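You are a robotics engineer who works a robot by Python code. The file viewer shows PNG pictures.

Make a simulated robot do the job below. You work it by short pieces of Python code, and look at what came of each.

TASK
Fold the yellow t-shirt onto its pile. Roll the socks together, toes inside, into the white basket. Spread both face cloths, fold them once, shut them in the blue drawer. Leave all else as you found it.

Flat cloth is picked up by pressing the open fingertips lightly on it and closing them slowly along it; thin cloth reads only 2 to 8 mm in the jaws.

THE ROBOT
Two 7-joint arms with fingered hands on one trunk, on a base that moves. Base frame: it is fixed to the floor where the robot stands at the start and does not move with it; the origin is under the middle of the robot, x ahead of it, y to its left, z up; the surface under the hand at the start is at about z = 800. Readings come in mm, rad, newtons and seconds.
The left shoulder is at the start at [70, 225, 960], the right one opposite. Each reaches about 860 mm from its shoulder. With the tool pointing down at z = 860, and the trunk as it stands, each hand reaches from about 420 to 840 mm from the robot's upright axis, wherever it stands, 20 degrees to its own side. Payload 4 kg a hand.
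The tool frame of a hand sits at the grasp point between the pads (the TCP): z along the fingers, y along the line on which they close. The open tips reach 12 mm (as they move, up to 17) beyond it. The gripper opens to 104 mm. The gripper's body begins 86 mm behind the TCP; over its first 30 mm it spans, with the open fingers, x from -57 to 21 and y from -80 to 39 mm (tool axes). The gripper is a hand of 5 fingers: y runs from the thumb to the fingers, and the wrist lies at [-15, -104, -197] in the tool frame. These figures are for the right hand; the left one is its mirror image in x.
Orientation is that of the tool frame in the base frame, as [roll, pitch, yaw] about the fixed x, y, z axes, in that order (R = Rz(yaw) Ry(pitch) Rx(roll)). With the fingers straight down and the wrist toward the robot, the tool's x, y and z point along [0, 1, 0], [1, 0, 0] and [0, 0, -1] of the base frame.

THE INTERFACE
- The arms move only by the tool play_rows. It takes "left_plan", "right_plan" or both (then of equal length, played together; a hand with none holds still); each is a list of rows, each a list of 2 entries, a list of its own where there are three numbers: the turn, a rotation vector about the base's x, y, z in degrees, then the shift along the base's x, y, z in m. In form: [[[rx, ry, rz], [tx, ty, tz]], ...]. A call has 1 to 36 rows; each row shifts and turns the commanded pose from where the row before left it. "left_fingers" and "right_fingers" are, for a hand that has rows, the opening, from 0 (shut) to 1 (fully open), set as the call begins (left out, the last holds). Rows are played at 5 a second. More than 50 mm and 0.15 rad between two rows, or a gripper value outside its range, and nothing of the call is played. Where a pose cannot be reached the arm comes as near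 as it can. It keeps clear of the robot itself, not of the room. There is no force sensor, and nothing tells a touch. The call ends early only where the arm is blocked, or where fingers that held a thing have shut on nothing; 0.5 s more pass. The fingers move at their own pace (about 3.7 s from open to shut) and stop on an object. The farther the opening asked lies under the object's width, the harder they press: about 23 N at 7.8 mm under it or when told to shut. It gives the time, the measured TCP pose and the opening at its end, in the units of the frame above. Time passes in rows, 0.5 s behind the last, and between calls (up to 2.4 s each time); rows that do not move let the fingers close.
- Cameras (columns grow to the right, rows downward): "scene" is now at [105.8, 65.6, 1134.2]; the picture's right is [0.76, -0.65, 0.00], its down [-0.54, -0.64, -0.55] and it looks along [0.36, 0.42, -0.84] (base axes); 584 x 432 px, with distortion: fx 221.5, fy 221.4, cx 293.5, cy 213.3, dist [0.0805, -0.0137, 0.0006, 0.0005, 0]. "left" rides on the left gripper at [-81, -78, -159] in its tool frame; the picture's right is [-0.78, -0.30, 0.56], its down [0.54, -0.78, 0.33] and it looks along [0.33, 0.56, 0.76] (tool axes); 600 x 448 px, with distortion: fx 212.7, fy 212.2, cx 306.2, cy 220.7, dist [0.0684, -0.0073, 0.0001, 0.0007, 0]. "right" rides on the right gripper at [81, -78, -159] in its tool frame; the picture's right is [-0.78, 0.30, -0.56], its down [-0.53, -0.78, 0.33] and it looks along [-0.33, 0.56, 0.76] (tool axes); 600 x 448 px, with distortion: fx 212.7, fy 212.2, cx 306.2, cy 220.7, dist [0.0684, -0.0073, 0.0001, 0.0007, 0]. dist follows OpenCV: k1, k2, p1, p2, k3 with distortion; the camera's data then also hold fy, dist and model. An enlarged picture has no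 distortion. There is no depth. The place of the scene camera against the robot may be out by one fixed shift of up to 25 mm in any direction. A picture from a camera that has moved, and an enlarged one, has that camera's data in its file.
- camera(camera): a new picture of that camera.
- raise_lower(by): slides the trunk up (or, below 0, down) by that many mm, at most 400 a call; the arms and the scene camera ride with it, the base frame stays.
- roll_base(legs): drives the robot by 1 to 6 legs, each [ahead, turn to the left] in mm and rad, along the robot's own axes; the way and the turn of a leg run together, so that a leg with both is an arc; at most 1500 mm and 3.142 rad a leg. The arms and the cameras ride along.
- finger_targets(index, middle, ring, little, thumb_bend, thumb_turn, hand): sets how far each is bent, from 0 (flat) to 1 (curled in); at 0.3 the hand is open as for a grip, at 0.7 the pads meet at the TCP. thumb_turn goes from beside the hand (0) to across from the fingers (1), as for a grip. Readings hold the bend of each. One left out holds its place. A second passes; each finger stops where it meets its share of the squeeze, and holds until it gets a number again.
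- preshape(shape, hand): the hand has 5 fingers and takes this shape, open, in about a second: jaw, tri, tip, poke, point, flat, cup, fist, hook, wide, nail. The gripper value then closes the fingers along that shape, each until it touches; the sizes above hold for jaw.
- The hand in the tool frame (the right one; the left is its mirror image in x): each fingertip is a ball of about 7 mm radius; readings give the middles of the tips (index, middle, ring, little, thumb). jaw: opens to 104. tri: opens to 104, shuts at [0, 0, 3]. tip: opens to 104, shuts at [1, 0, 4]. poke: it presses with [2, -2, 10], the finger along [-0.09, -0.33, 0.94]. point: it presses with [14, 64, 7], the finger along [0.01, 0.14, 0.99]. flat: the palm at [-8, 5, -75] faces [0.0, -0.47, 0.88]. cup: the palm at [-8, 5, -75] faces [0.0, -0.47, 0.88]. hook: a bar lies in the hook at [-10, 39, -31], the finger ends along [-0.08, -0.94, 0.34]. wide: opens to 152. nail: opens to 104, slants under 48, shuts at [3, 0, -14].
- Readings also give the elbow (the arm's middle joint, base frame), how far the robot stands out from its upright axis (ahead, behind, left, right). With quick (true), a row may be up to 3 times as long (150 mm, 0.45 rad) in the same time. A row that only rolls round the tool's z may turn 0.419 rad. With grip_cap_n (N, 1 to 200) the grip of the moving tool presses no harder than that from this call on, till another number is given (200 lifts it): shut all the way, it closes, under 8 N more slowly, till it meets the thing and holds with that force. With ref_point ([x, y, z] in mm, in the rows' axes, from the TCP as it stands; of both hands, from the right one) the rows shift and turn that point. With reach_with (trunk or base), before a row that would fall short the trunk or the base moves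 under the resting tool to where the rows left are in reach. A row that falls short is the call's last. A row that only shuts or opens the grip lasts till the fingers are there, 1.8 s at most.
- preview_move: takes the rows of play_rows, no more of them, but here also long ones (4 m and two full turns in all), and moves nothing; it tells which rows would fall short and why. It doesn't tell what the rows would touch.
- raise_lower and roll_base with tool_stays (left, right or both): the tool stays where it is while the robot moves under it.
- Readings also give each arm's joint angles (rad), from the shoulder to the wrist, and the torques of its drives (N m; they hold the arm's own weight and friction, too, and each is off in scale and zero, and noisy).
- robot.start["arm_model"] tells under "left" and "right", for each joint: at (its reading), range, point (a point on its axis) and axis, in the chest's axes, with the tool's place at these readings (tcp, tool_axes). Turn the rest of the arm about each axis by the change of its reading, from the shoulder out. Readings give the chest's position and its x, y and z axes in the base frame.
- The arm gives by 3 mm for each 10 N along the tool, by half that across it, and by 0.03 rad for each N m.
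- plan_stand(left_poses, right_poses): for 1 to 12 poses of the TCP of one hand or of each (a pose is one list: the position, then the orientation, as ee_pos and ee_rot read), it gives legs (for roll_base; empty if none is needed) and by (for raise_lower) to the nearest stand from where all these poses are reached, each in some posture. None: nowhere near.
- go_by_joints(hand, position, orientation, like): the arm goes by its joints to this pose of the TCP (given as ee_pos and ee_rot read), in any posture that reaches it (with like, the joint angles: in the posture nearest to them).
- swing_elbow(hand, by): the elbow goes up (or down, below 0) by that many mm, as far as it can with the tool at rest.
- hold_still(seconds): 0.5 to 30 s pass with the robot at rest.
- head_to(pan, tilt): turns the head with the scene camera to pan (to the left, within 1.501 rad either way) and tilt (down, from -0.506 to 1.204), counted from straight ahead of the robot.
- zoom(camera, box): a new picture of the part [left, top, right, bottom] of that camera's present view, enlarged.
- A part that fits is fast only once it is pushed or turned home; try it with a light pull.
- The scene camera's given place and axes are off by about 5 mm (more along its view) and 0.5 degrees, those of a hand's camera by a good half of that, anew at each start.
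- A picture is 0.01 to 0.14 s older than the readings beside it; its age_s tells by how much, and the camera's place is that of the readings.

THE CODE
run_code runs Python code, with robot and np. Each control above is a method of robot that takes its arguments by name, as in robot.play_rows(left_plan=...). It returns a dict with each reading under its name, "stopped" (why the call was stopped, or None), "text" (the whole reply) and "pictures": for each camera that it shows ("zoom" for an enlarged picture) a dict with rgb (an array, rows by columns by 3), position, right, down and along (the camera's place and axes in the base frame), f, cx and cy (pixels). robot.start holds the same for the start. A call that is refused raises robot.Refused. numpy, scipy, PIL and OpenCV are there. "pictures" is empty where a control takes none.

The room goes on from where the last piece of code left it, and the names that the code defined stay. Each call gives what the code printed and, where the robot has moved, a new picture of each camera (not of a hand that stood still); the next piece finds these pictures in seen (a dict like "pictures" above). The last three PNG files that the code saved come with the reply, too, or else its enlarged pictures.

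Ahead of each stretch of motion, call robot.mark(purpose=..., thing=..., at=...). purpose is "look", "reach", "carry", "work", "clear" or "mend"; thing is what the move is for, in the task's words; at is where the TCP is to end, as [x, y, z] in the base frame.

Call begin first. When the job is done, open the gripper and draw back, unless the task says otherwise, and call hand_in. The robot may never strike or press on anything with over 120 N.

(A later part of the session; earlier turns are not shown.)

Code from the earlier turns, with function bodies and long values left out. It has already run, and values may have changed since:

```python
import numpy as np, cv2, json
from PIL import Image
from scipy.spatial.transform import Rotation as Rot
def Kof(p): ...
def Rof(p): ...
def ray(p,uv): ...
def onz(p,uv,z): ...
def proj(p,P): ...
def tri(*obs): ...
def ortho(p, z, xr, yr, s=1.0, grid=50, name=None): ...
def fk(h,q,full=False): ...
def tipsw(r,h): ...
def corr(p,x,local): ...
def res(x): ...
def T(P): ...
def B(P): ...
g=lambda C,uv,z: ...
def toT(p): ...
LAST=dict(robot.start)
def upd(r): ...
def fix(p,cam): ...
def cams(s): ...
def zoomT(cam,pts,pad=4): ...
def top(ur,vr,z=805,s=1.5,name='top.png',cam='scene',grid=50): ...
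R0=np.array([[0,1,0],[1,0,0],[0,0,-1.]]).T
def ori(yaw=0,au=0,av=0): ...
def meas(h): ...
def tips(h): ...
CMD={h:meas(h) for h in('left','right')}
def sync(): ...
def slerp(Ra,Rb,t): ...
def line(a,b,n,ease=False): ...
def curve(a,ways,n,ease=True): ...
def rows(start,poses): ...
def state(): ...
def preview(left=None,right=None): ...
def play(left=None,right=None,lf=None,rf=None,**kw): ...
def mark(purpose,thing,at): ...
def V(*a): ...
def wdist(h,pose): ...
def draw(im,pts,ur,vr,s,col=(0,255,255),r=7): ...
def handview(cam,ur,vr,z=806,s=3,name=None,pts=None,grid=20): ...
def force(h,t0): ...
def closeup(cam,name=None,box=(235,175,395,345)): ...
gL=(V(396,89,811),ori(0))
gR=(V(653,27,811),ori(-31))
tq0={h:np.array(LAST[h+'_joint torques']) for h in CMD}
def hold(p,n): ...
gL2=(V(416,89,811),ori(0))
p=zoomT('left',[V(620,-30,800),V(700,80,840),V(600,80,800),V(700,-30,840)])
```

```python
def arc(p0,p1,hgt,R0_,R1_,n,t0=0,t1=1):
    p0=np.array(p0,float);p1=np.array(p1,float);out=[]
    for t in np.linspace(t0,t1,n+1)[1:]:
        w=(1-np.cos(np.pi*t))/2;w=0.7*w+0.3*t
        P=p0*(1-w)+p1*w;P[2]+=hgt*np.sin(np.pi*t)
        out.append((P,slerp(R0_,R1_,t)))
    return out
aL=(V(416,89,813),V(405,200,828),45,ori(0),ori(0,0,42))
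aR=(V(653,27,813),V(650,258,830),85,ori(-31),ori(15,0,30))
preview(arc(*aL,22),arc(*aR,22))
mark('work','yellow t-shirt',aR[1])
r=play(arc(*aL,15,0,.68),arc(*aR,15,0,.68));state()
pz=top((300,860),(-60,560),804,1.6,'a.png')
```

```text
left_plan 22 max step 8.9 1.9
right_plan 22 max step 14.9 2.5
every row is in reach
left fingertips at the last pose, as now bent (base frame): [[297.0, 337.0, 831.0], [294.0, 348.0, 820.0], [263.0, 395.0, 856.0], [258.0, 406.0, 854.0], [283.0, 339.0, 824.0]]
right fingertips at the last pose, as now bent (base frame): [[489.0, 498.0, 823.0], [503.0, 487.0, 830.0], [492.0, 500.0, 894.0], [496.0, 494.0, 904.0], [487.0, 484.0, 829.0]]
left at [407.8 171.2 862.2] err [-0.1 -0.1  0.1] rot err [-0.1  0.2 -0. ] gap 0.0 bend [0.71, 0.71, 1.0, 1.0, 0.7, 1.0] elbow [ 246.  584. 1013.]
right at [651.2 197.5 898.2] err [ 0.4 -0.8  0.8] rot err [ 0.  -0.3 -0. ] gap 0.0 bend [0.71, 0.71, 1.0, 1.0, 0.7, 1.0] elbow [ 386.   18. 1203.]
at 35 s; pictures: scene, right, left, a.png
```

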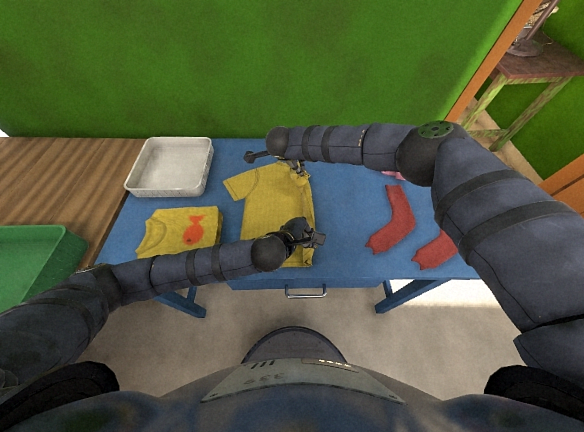

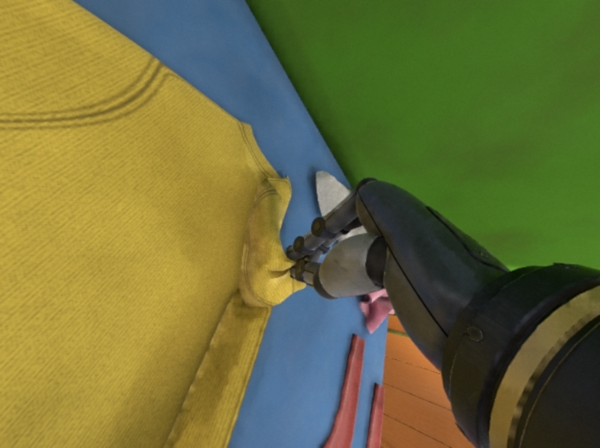

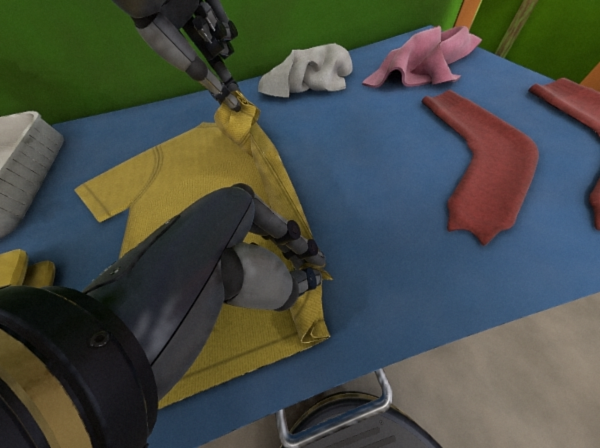

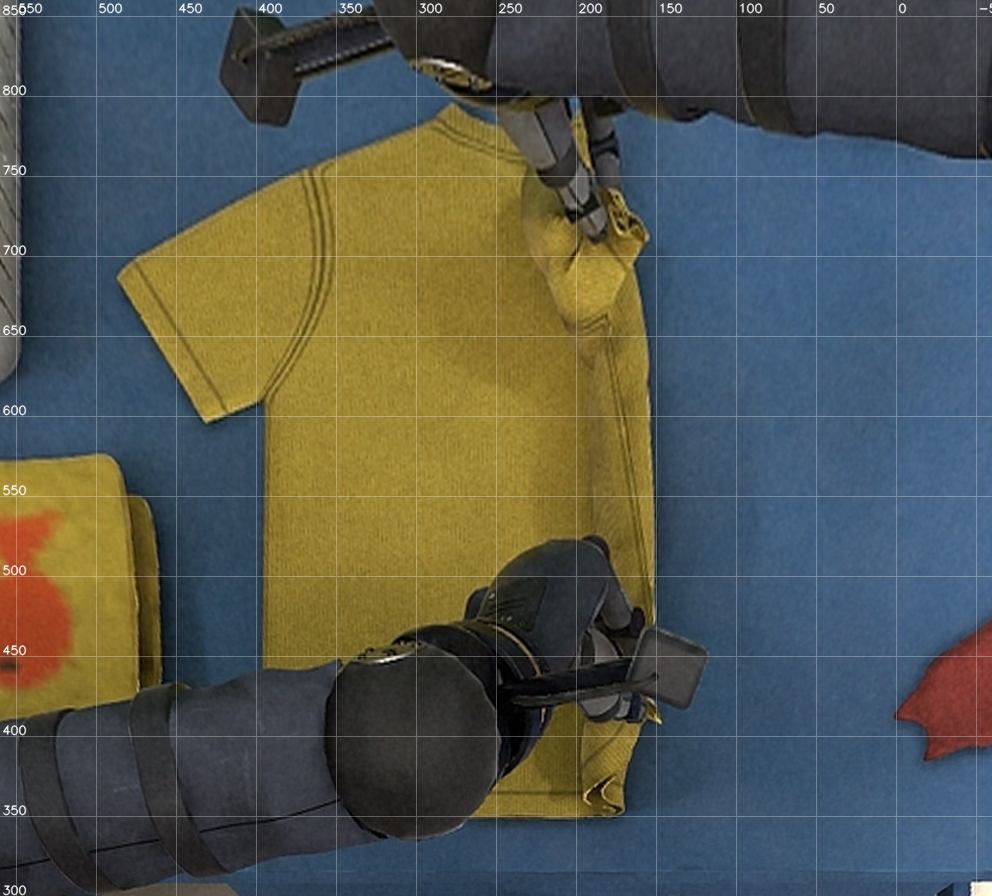

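```python
closeup('left','a.png',box=(220,200,400,370));closeup('left','b.png',box=(170,60,330,230));closeup('right','c.png',box=(160,140,380,400));
```

```text
at 35 s; pictures: a.png, b.png, c.png
```

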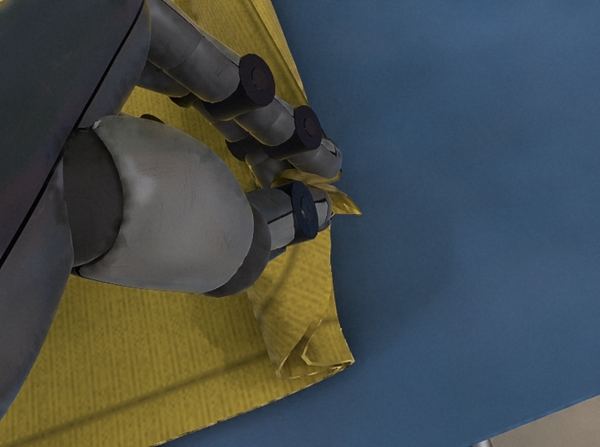

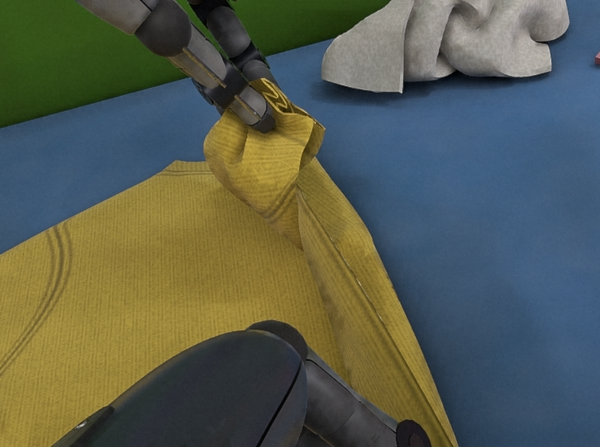

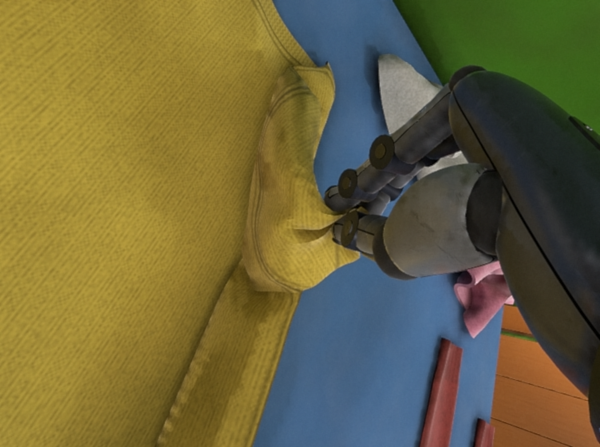

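```python
eL=(V(402,203,845),ori(0,0,68));eR=(V(650,255,862),ori(12,0,58))
pl=line(CMD['left'],eL,10,True);pr=line(CMD['right'],eR,10,True)
preview(pl,pr)
print(LAST['left_joint angles'],LAST['right_joint angles'])
```

```text
left_plan 10 max step 4.5 4.9
right_plan 10 max step 8.3 4.8
right hand would fall short: row 6, 7, 8, 9, 10 (row 6: the arm would meet the robot's body; short by 8.0 mm and 0.087 rad; no clear posture reaches the last pose from here; it does with the base 100.0 mm ahead and 0.0 to the left and the trunk moved by -150.0; it does with the tool turned by [0.471, 0.035, 0.244] rad about the base axes; with reach_with the robot looks for a place from which the rows are in reach)
left fingertips at the last pose, as now bent (base frame): [[292.0, 340.0, 851.0], [292.0, 346.0, 837.0], [257.0, 409.0, 847.0], [252.0, 416.0, 838.0], [280.0, 340.0, 842.0]]
right fingertips at the last pose, as now bent (base frame): [[492.0, 492.0, 852.0], [503.0, 486.0, 867.0], [480.0, 531.0, 918.0], [482.0, 529.0, 931.0], [488.0, 482.0, 863.0]]
[0.593, 0.483, -1.353, 2.035, 0.061, -1.168, 1.698] [1.417, -0.014, -1.909, 1.011, -2.26, 1.237, -1.977]
at 35 s; pictures: scene
```

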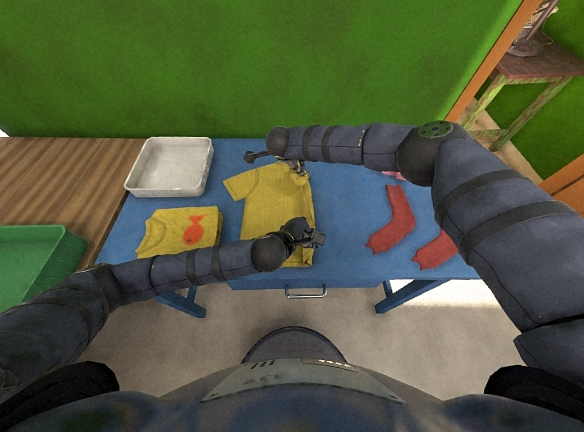

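```python
def ori2(yaw=0,roll=0,pitch=0):
    """yaw, then lean about the closing line (roll>0: body toward the hand's left), and pitch (>0: body toward the fingers' side)"""
    return Rot.from_euler('z',yaw,degrees=True).as_matrix()@Rot.from_euler('y',pitch,degrees=True).as_matrix()@Rot.from_euler('x',-roll,degrees=True).as_matrix()@R0
def ok(left=None,right=None):
    kw={h+'_plan':rows(CMD[h],p) for h,p in(('left',left),('right',right)) if p}
    t=robot.preview_move(**kw)['text'];return [l[:170] for l in t.split('\n') if 'fingertips' not in l and 'pictures' not in l]
def parts(h,pose):
    sg=1 if h=='left' else -1
    return {k:(pose[0]+pose[1]@V(*v)).round() for k,v in dict(cam=(-sg*81,-78,-159),wrist=(sg*15,-137,-241)).items()}
for yaw,roll,pitch in[(30,58,0),(35,58,0),(40,60,0),(30,58,-15),(30,50,0),(35,65,-10)]:
    e=(V(650,255,868),ori2(yaw,roll,pitch))
    print(yaw,roll,pitch,wdist('right',e),parts('right',e),ok(line(CMD['left'],eL,11),line(CMD['right'],e,11)))
```

```text
30 58 0 572 {'cam': array([494., 370., 884.]), 'wrist': array([ 433.,  357., 1008.])} ['every row is in reach']
35 58 0 555 {'cam': array([484., 356., 884.]), 'wrist': array([ 425.,  337., 1008.])} ['every row is in reach']
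40 60 0 543 {'cam': array([476., 341., 877.]), 'wrist': array([ 416.,  321., 1001.])} ['every row is in reach']
30 58 -15 565 {'cam': array([492., 369., 863.]), 'wrist': array([406., 341., 968.])} ['every row is in reach']
30 50 0 557 {'cam': array([496., 367., 908.]), 'wrist': array([ 444.,  338., 1034.])} ['every row is in reach']
35 65 -10 567 {'cam': array([486., 358., 848.]), 'wrist': array([401., 340., 958.])} ['every row is in reach']
at 35 s; pictures: scene
```

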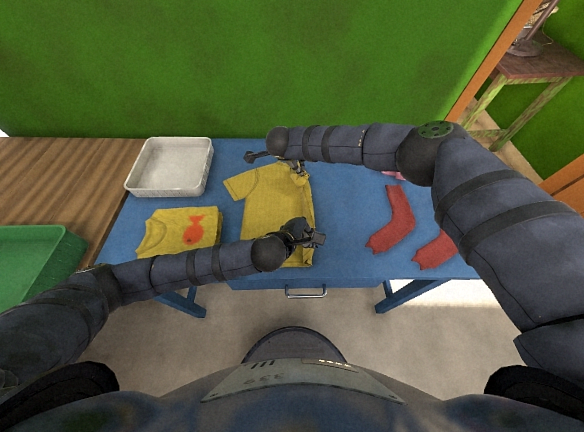

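```python
eR=(V(652,252,866),ori2(27,58))
pl=line(CMD['left'],eL,11,True);pr=line(CMD['right'],eR,11,True)
o=ok(pl,pr);print(o)
if o==['every row is in reach']:
    r=play(pl,pr);state()
    pz=top((300,860),(-60,560),804,1.6,'a.png')
```

```text
['every row is in reach']
left at [402.2 203.8 845.6] err [0.2 0.8 0.6] rot err [-0.2 -0.2 -0.1] gap 0.0 bend [0.71, 0.71, 1.0, 1.0, 0.7, 1.0] elbow [120. 633. 988.]
right at [651.5 251.5 866.8] err [-0.5 -0.5  0.8] rot err [-0.1 -0.  -0. ] gap 0.0 bend [0.71, 0.71, 1.0, 1.0, 0.7, 1.0] elbow [ 342.  109. 1125.]
at 38 s; pictures: scene, right, left, a.png
```

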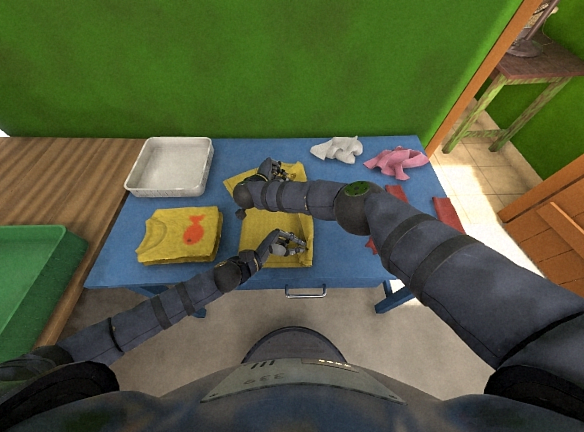

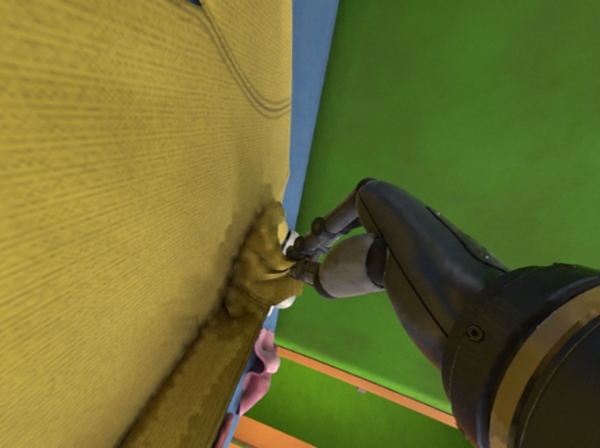

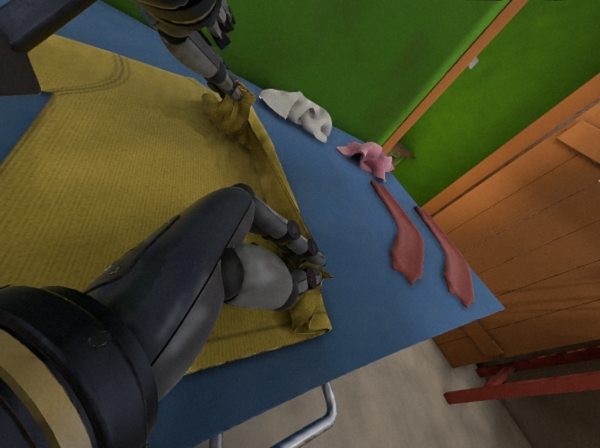

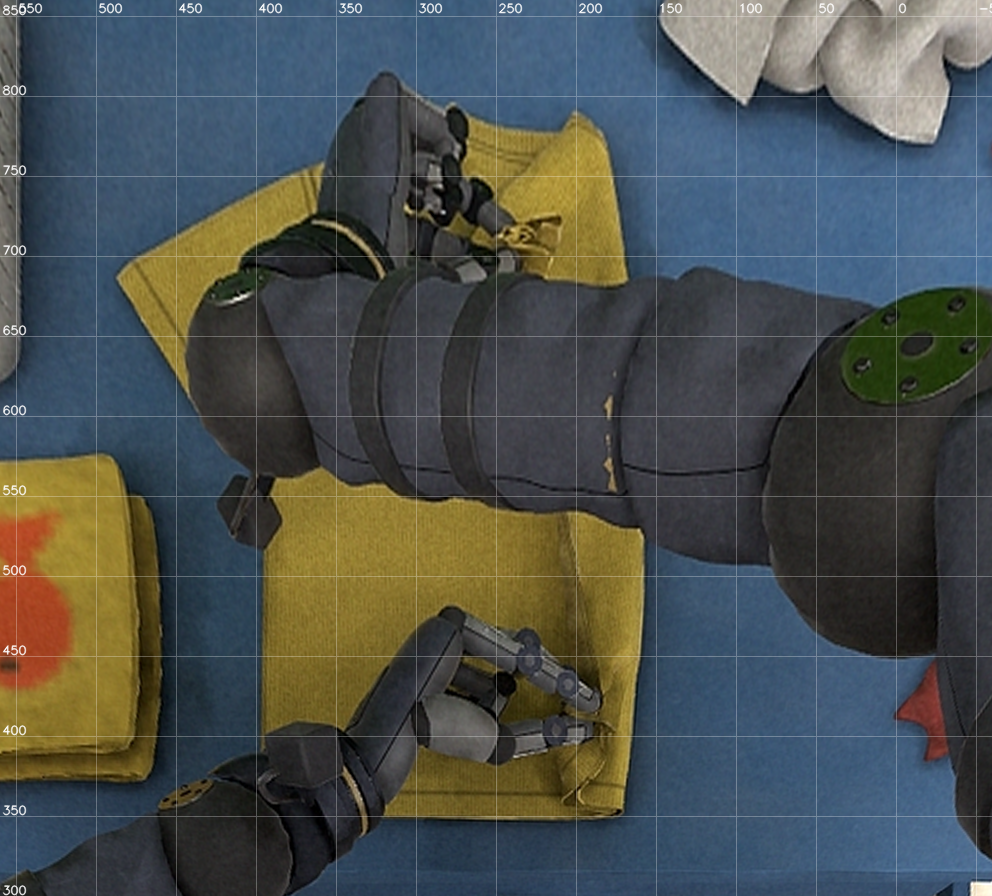

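```python
mark('mend','yellow t-shirt',V(655,85,858))
bL=(V(405,112,838),ori(0,0,52));bR=(V(655,85,856),ori2(0,45))
pl=line(CMD['left'],bL,12,True);pr=curve(CMD['right'],[(V(655,165,875),ori2(13,52)),bR],12)
o=ok(pl,pr);print(o)
if o==['every row is in reach']:
    r=play(pl,pr);state()
    pz=top((300,860),(-60,560),804,1.6,'a.png')
```

```text
['every row is in reach']
left at [405.4 113.1 837.9] err [ 0.4  1.1 -0.1] rot err [0.1 0.1 0.2] gap 0.0 bend [0.71, 0.71, 1.0, 1.0, 0.7, 1.0] elbow [190. 566. 974.]
right at [654.6  84.  856.3] err [-0.4 -1.   0.3] rot err [-0.1 -0.1 -0.1] gap 0.0 bend [0.71, 0.71, 1.0, 1.0, 0.7, 1.0] elbow [ 371.    2. 1147.]
at 41 s; pictures: scene, right, left, a.png
```

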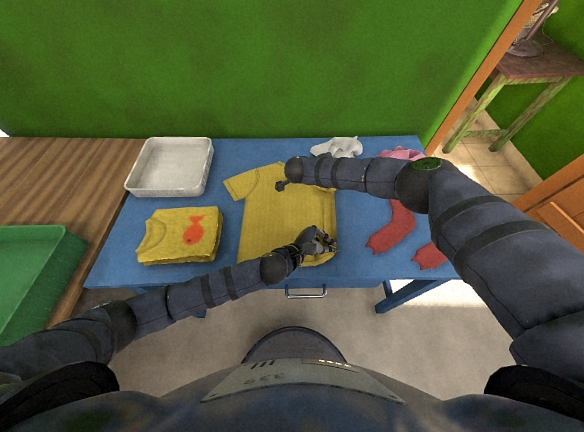

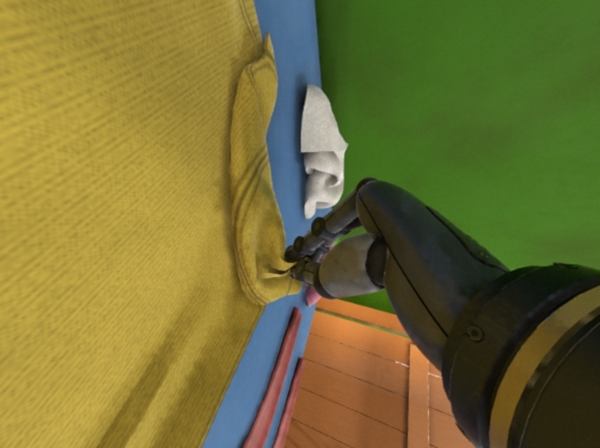

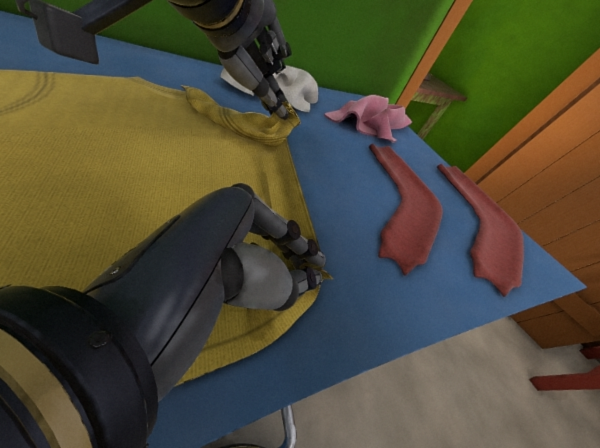

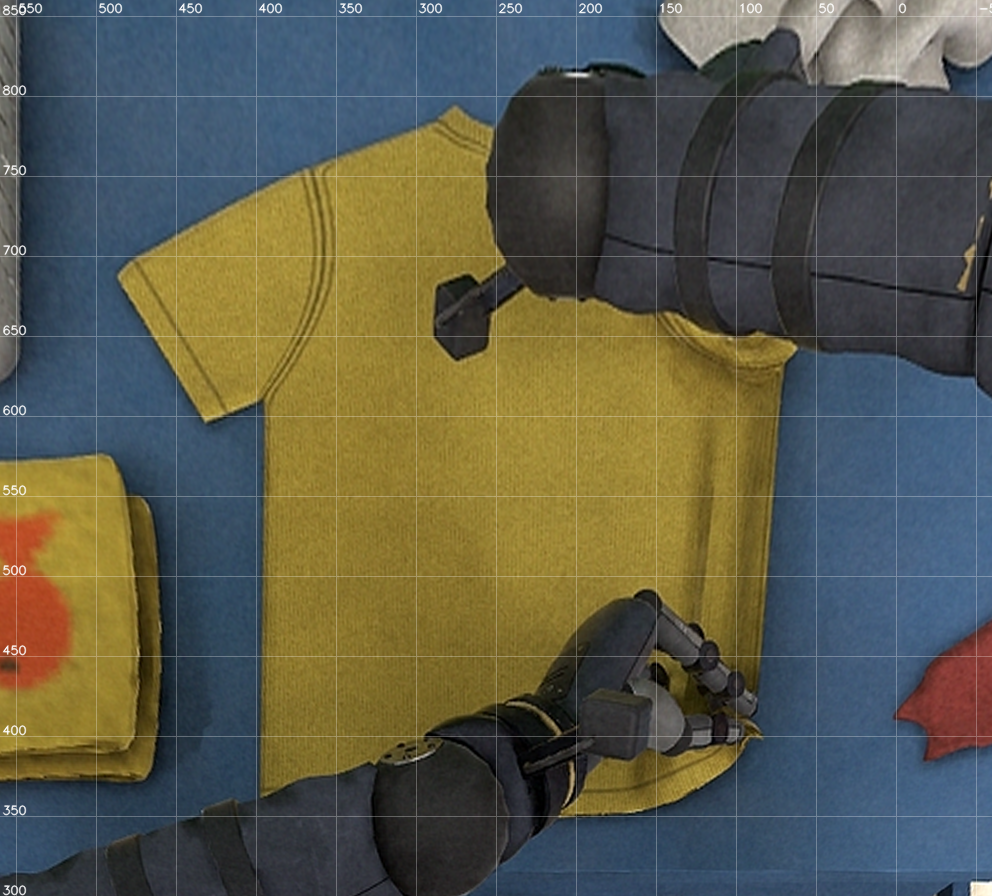

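```python
eL=(V(398,186,840),ori(0,0,64));eR=(V(660,245,848),ori2(27,56))
mark('work','yellow t-shirt',eR[0])
pl=curve(CMD['left'],[(V(402,145,844),ori(0,0,64)),eL],14);pr=curve(CMD['right'],[(V(657,150,866),ori2(12,56)),eR],14)
o=ok(pl,pr);print(o,parts('right',eR))
if o==['every row is in reach']:
    r=play(pl,pr);state()
    pz=top((300,860),(-60,560),804,1.6,'a.png')
```

```text
['every row is in reach'] {'cam': array([510., 367., 870.]), 'wrist': array([451., 353., 995.])}
left at [398.3 186.9 840.2] err [0.3 0.9 0.2] rot err [-0.2  0.1  0.1] gap 0.0 bend [0.71, 0.71, 1.0, 1.0, 0.7, 1.0] elbow [133. 627. 986.]
right at [659.5 244.2 847.9] err [-0.5 -0.8 -0.1] rot err [-0.1  0.2 -0. ] gap 0.0 bend [0.71, 0.71, 1.0, 1.0, 0.7, 1.0] elbow [ 339.  111. 1118.]
at 44 s; pictures: scene, right, left, a.png
```

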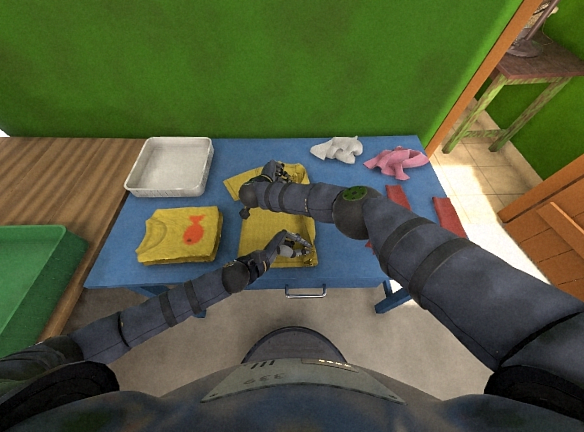

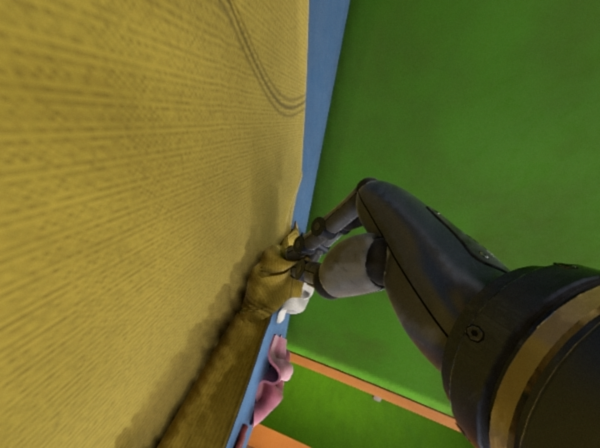

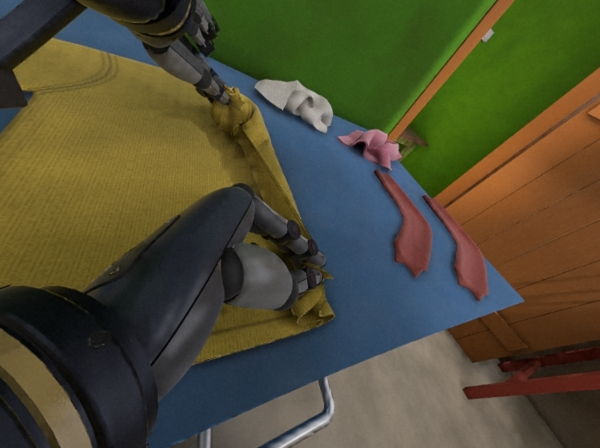

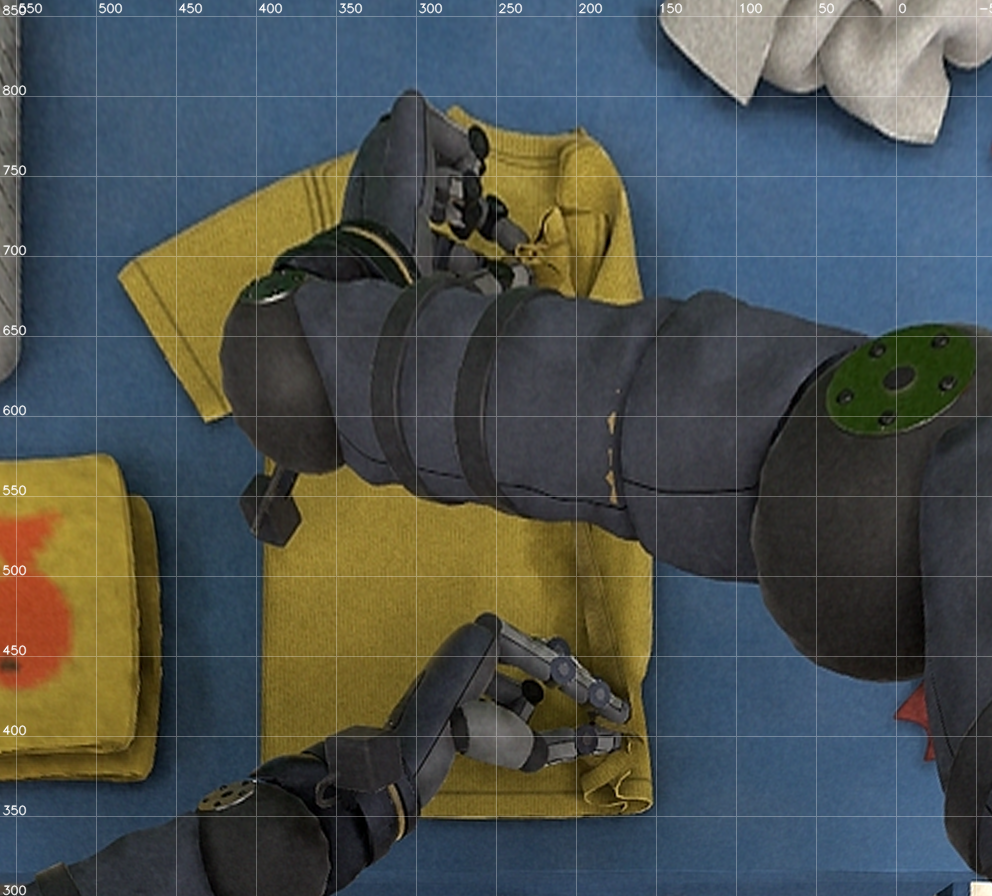

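```python
closeup('left','a.png',box=(230,190,390,350));closeup('left','b.png',box=(180,70,340,230));closeup('right','c.png',box=(130,200,370,440));
```

```text
at 47 s; pictures: a.png, b.png, c.png
```

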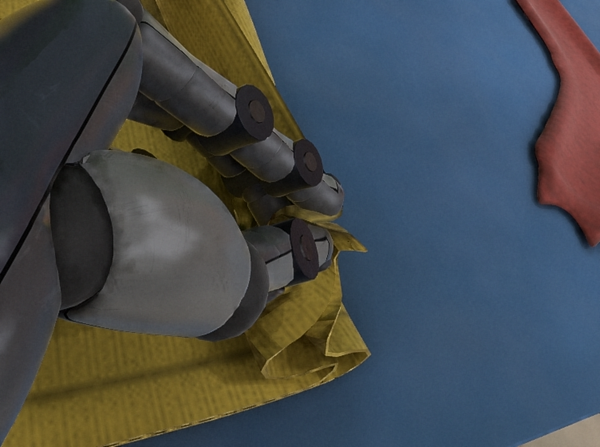

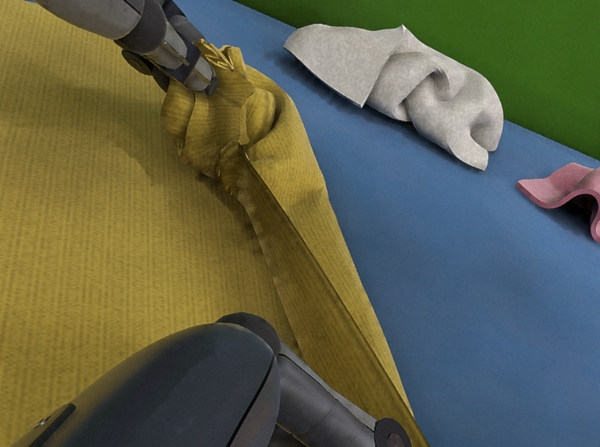

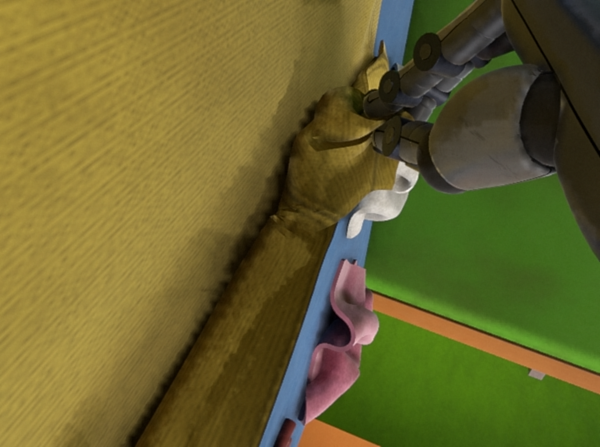

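```python
eL=(V(394,218,841),ori(0,0,68));eR=(V(664,283,846),ori2(32,57))
mark('work','yellow t-shirt',eR[0])
pl=line(CMD['left'],eL,6,True);pr=line(CMD['right'],eR,6,True)
o=ok(pl,pr);print(o,parts('right',eR))
if o==['every row is in reach']:
    r=play(pl,pr);state()
    pz=top((300,860),(-60,560),804,1.6,'a.png')
    closeup('left','b.png',box=(170,70,400,350));closeup('right','c.png',box=(130,200,370,440));
```

```text
["right hand would fall short: row 3, 4, 5, 6 (row 3: the arm would meet the robot's body; short by 8.0 mm and 0.017 rad; the last pose is in reach with the trunk moved by "] {'cam': array([504., 392., 865.]), 'wrist': array([445., 375., 990.])}
at 47 s; pictures: scene
```

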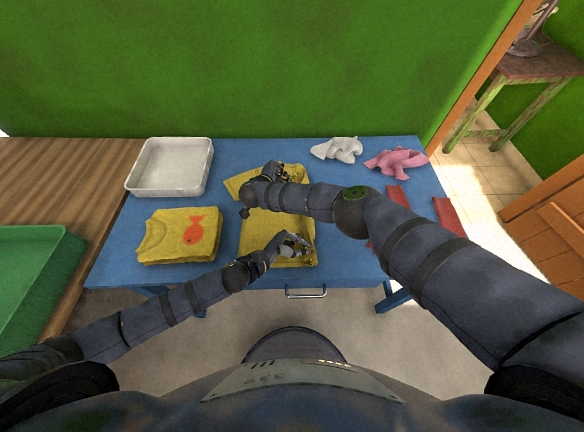

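```python
for yaw,roll in[(38,55),(40,52),(44,50),(48,48)]:
    eR=(V(662,283,846),ori2(yaw,roll))
    pl=line(CMD['left'],eL,6,True);pr=line(CMD['right'],eR,6,True)
    o=ok(pl,pr);print(yaw,o,parts('right',eR))
    if o==['every row is in reach']:
        r=play(pl,pr);state()
        pz=top((300,860),(-60,560),804,1.6,'a.png')
        closeup('left','b.png',box=(170,70,400,350));closeup('right','c.png',box=(130,200,370,440));break
```

```text
38 ['every row is in reach'] {'cam': array([492., 374., 871.]), 'wrist': array([438., 347., 997.])}
left at [394.8 219.7 840.6] err [ 0.8  1.7 -0.4] rot err [-0.  -0.  -0.1] gap 0.0 bend [0.71, 0.71, 1.0, 1.0, 0.7, 1.0] elbow [110. 643. 993.]
right at [661.3 282.8 845.7] err [-0.7 -0.2 -0.3] rot err [-0.1 -0.1  0.2] gap 0.0 bend [0.71, 0.71, 1.0, 1.0, 0.7, 1.0] elbow [ 343.  109. 1125.]
at 51 s; pictures: scene, right, left, a.png, b.png, c.png
```

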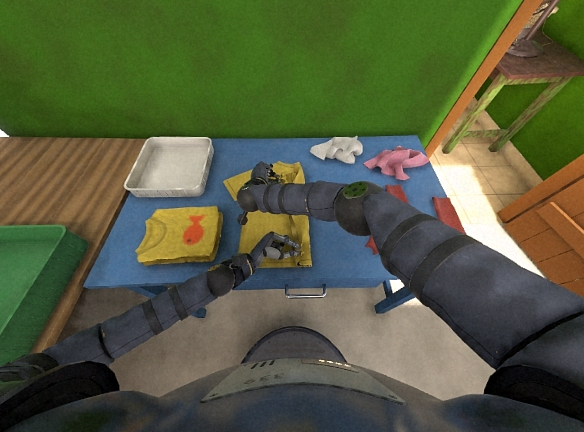

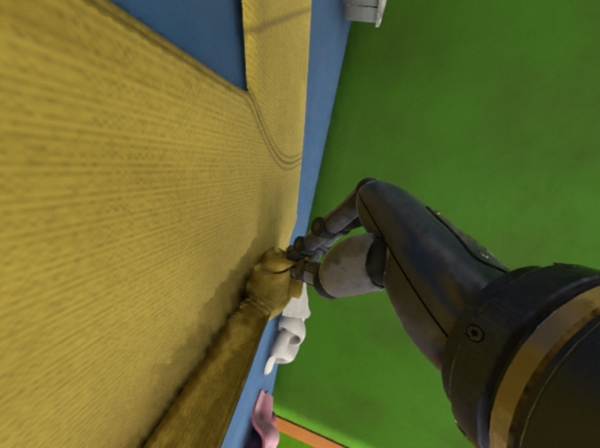

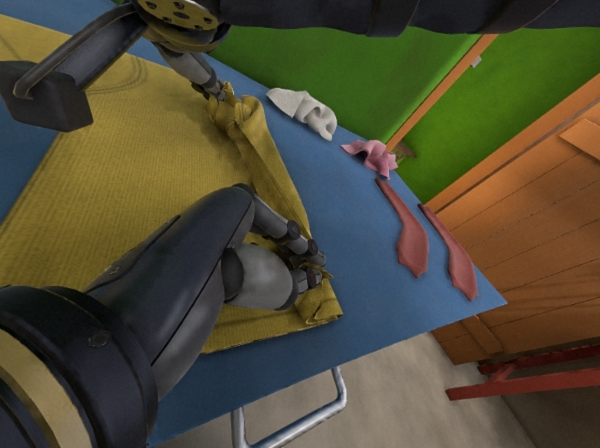

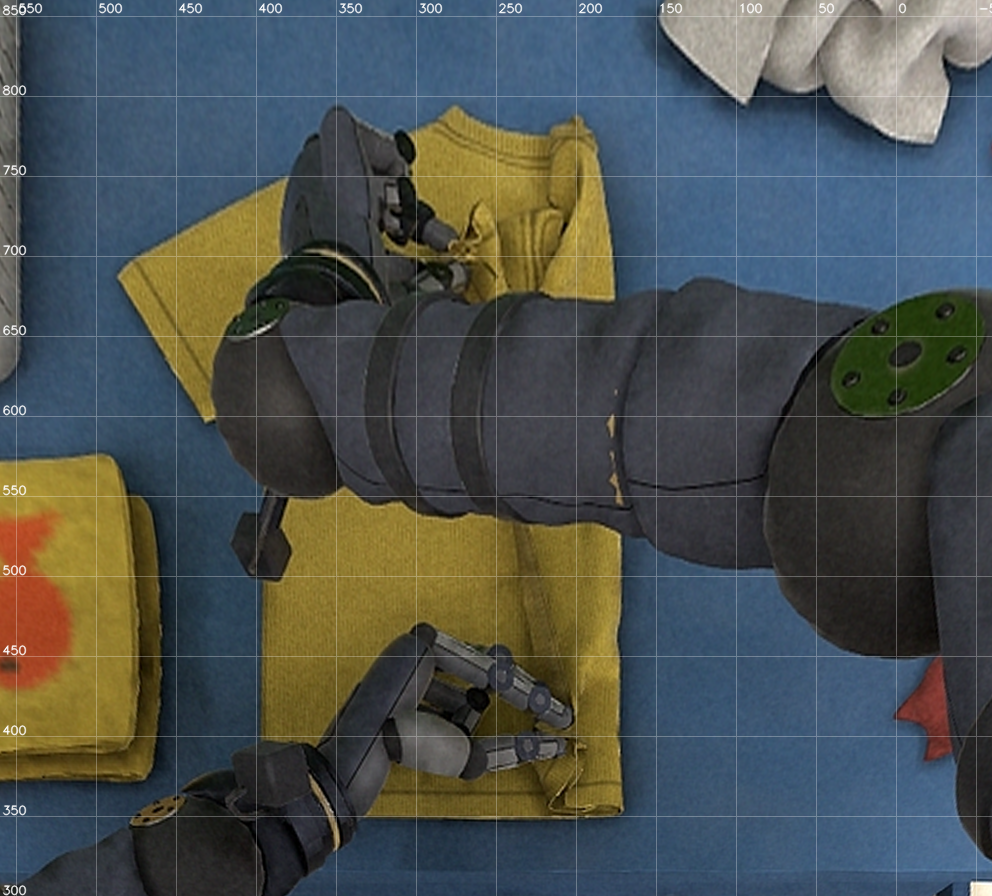

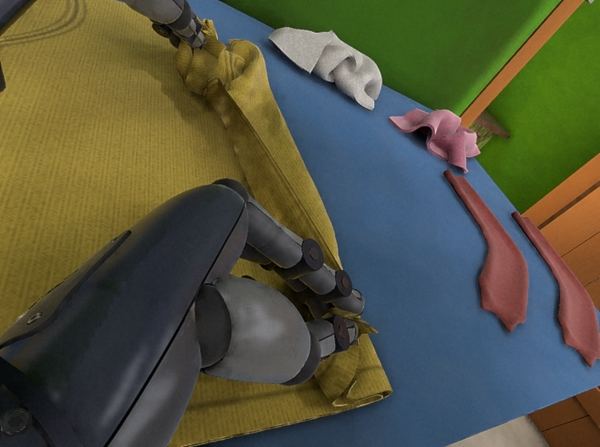

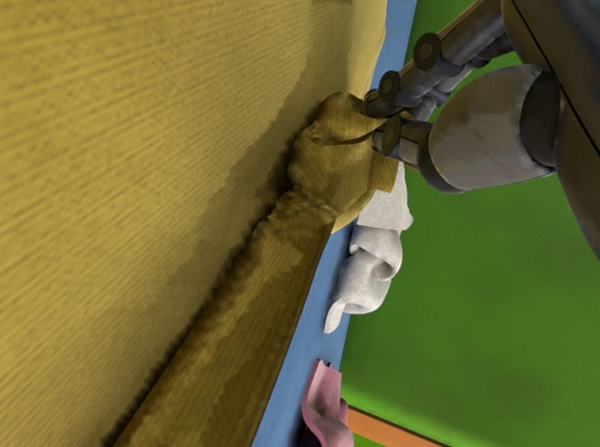

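```python
eL=(V(392,166,841),ori(0,0,70));eR=(V(664,228,846),ori2(30,58))
mark('mend','yellow t-shirt',eR[0])
pl=line(CMD['left'],eL,7,True);pr=line(CMD['right'],eR,7,True)
o=ok(pl,pr);print(o,parts('right',eR))
if o==['every row is in reach']:
    r=play(pl,pr);state()
    pz=top((300,860),(-60,560),804,1.6,'a.png')
    closeup('left','b.png',box=(170,70,400,350));closeup('right','c.png',box=(130,200,370,440))
```

```text
['every row is in reach'] {'cam': array([508., 343., 862.]), 'wrist': array([447., 330., 986.])}
left at [392.8 167.6 840.7] err [ 0.8  1.6 -0.3] rot err [0.1 0.  0.3] gap 0.0 bend [0.71, 0.71, 1.0, 1.0, 0.7, 1.0] elbow [111. 602. 968.]
right at [663.5 227.2 846.6] err [-0.5 -0.8  0.6] rot err [ 0.2 -0.2  0.2] gap 0.0 bend [0.71, 0.71, 1.0, 1.0, 0.7, 1.0] elbow [ 350.   89. 1125.]
at 53 s; pictures: scene, right, left, a.png, b.png, c.png
```

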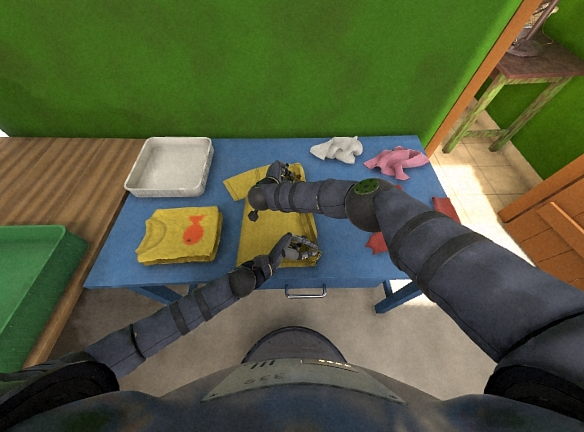

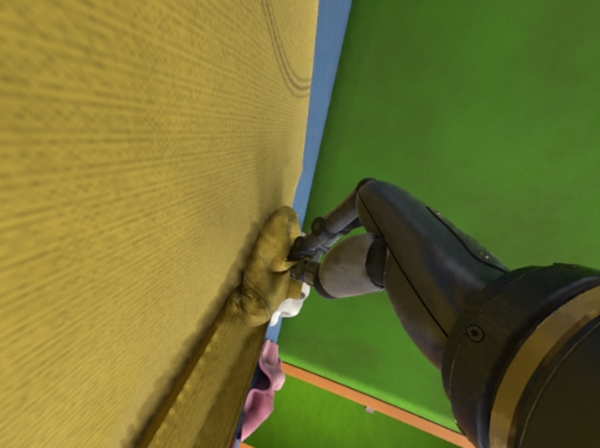

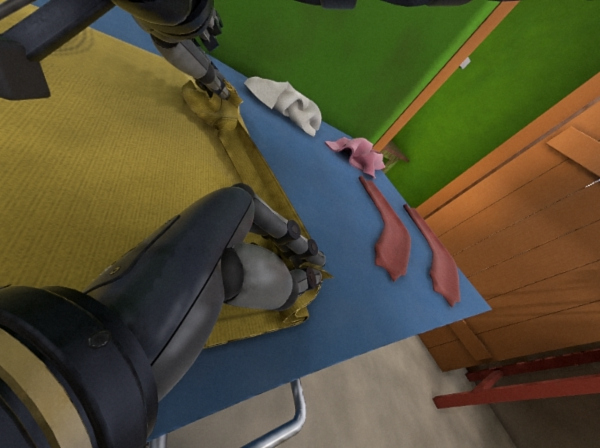

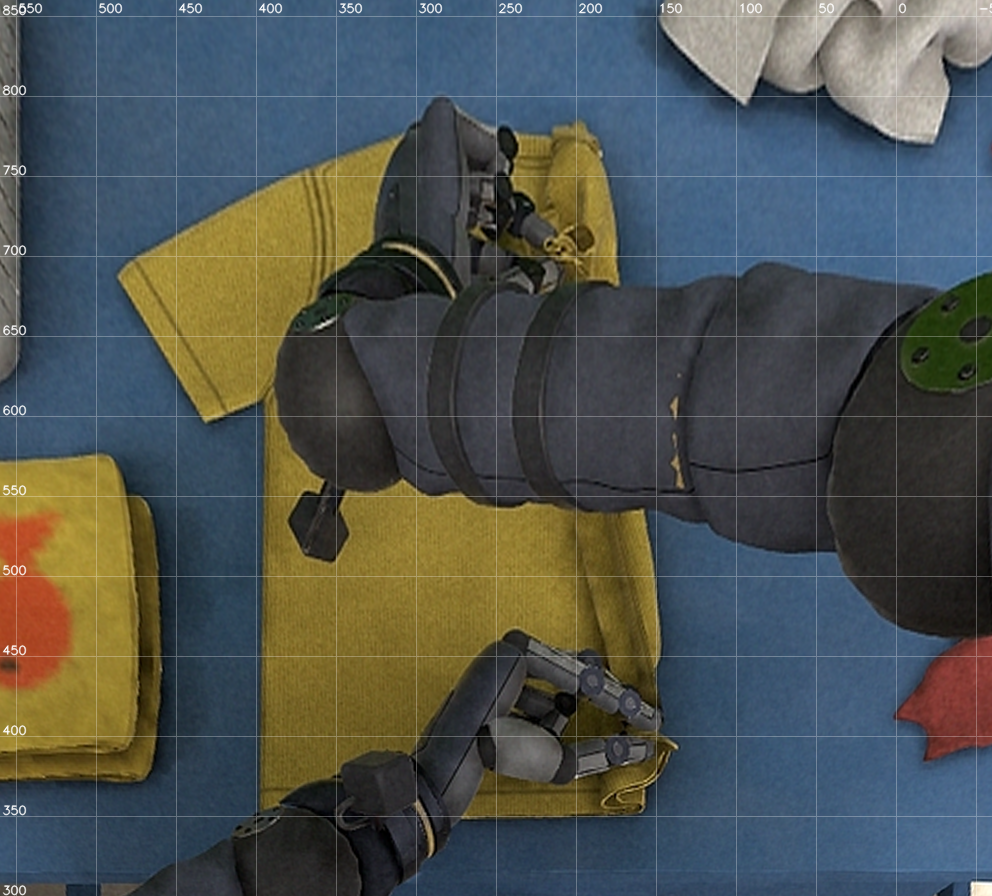

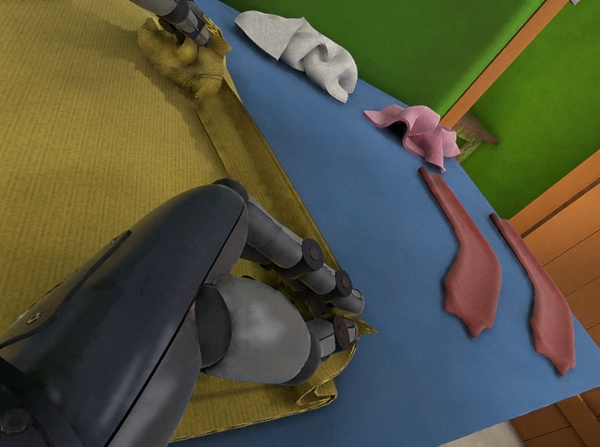

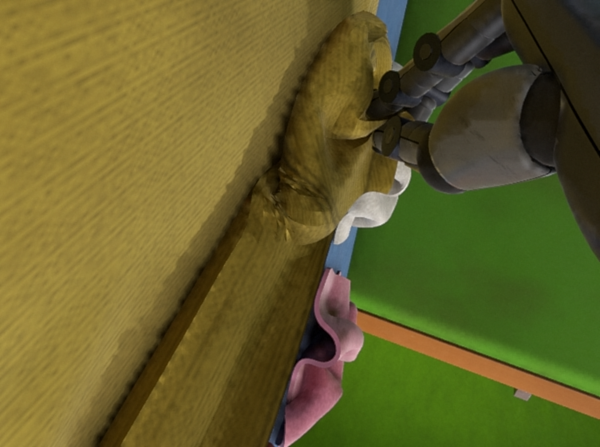

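```python
fL=(V(412,85,815),ori(0));fR=(V(655,22,815),ori(-31))
mark('mend','yellow t-shirt',fR[0])
pl=curve(CMD['left'],[(V(402,115,838),ori(0,0,42)),fL],18);pr=curve(CMD['right'],[(V(660,130,868),ori2(5,38)),(V(656,55,845),ori2(-20,12)),fR],18)
o=ok(pl,pr);print(o)
if o==['every row is in reach']:
    r=play(pl,pr);state()
    pz=top((300,860),(-60,560),804,1.6,'a.png')
```

```text
['every row is in reach']
left at [411.4  85.9 816. ] err [-0.6  0.9  1. ] rot err [-0.2 -0.   0.1] gap 0.0 bend [0.71, 0.71, 1.0, 1.0, 0.7, 1.0] elbow [ 284.  411. 1011.]
right at [654.8  22.  816.9] err [-0.2 -0.   1.9] rot err [-0.   0.3 -0. ] gap 0.0 bend [0.71, 0.71, 1.0, 1.0, 0.7, 1.0] elbow [ 339. -122. 1134.]
at 57 s; pictures: scene, right, left, a.png
```

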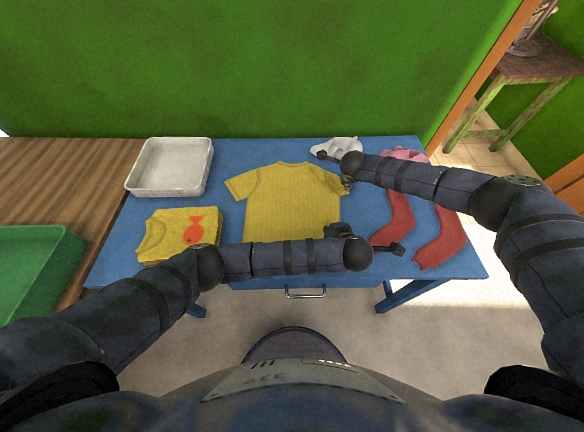

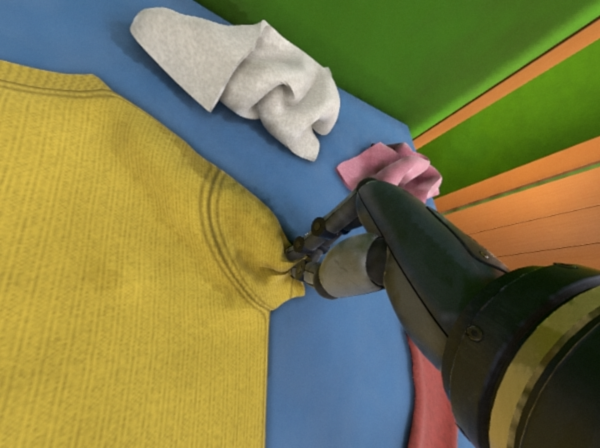

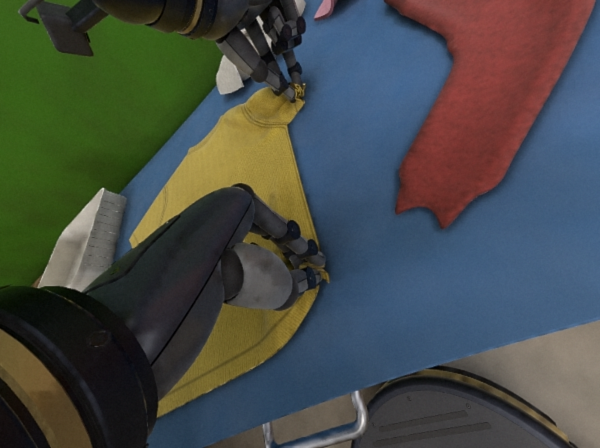

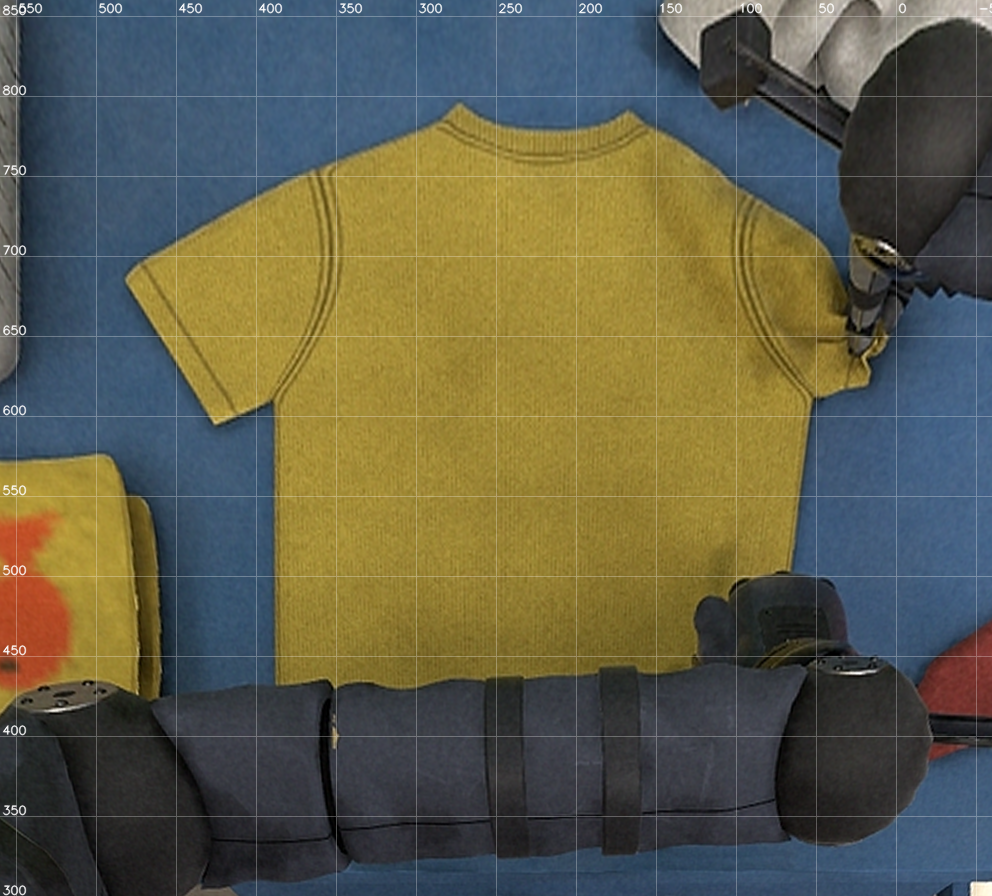

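```python
mark('clear','yellow t-shirt',V(657,15,850))
pl=line(CMD['left'],(V(396,74,817),ori(0)),8)+line((V(396,74,817),ori(0)),(V(396,74,850),ori(0)),4)
pr=line(CMD['right'],(V(660,14,822),ori(-31)),8)+line((V(660,14,822),ori(-31)),(V(657,15,850),ori(-31)),4)
r=play(pl,pr,lf=.5,rf=.5);state()
pz=top((300,860),(-60,560),804,1.6,'a.png')
```

```text
left at [395.8  74.4 849.1] err [-0.2  0.4 -0.9] rot err [-0.2  0.1  0.1] gap 52.0 bend [0.5, 0.5, 0.95, 0.96, 0.51, 1.0] elbow [ 295.  400. 1023.]
right at [657.1  14.  849.9] err [ 0.1 -1.  -0.1] rot err [-0.2  0.2 -0. ] gap 52.4 bend [0.5, 0.5, 0.95, 0.96, 0.5, 1.0] elbow [ 340. -137. 1151.]
at 61 s; pictures: scene, right, left, a.png
```

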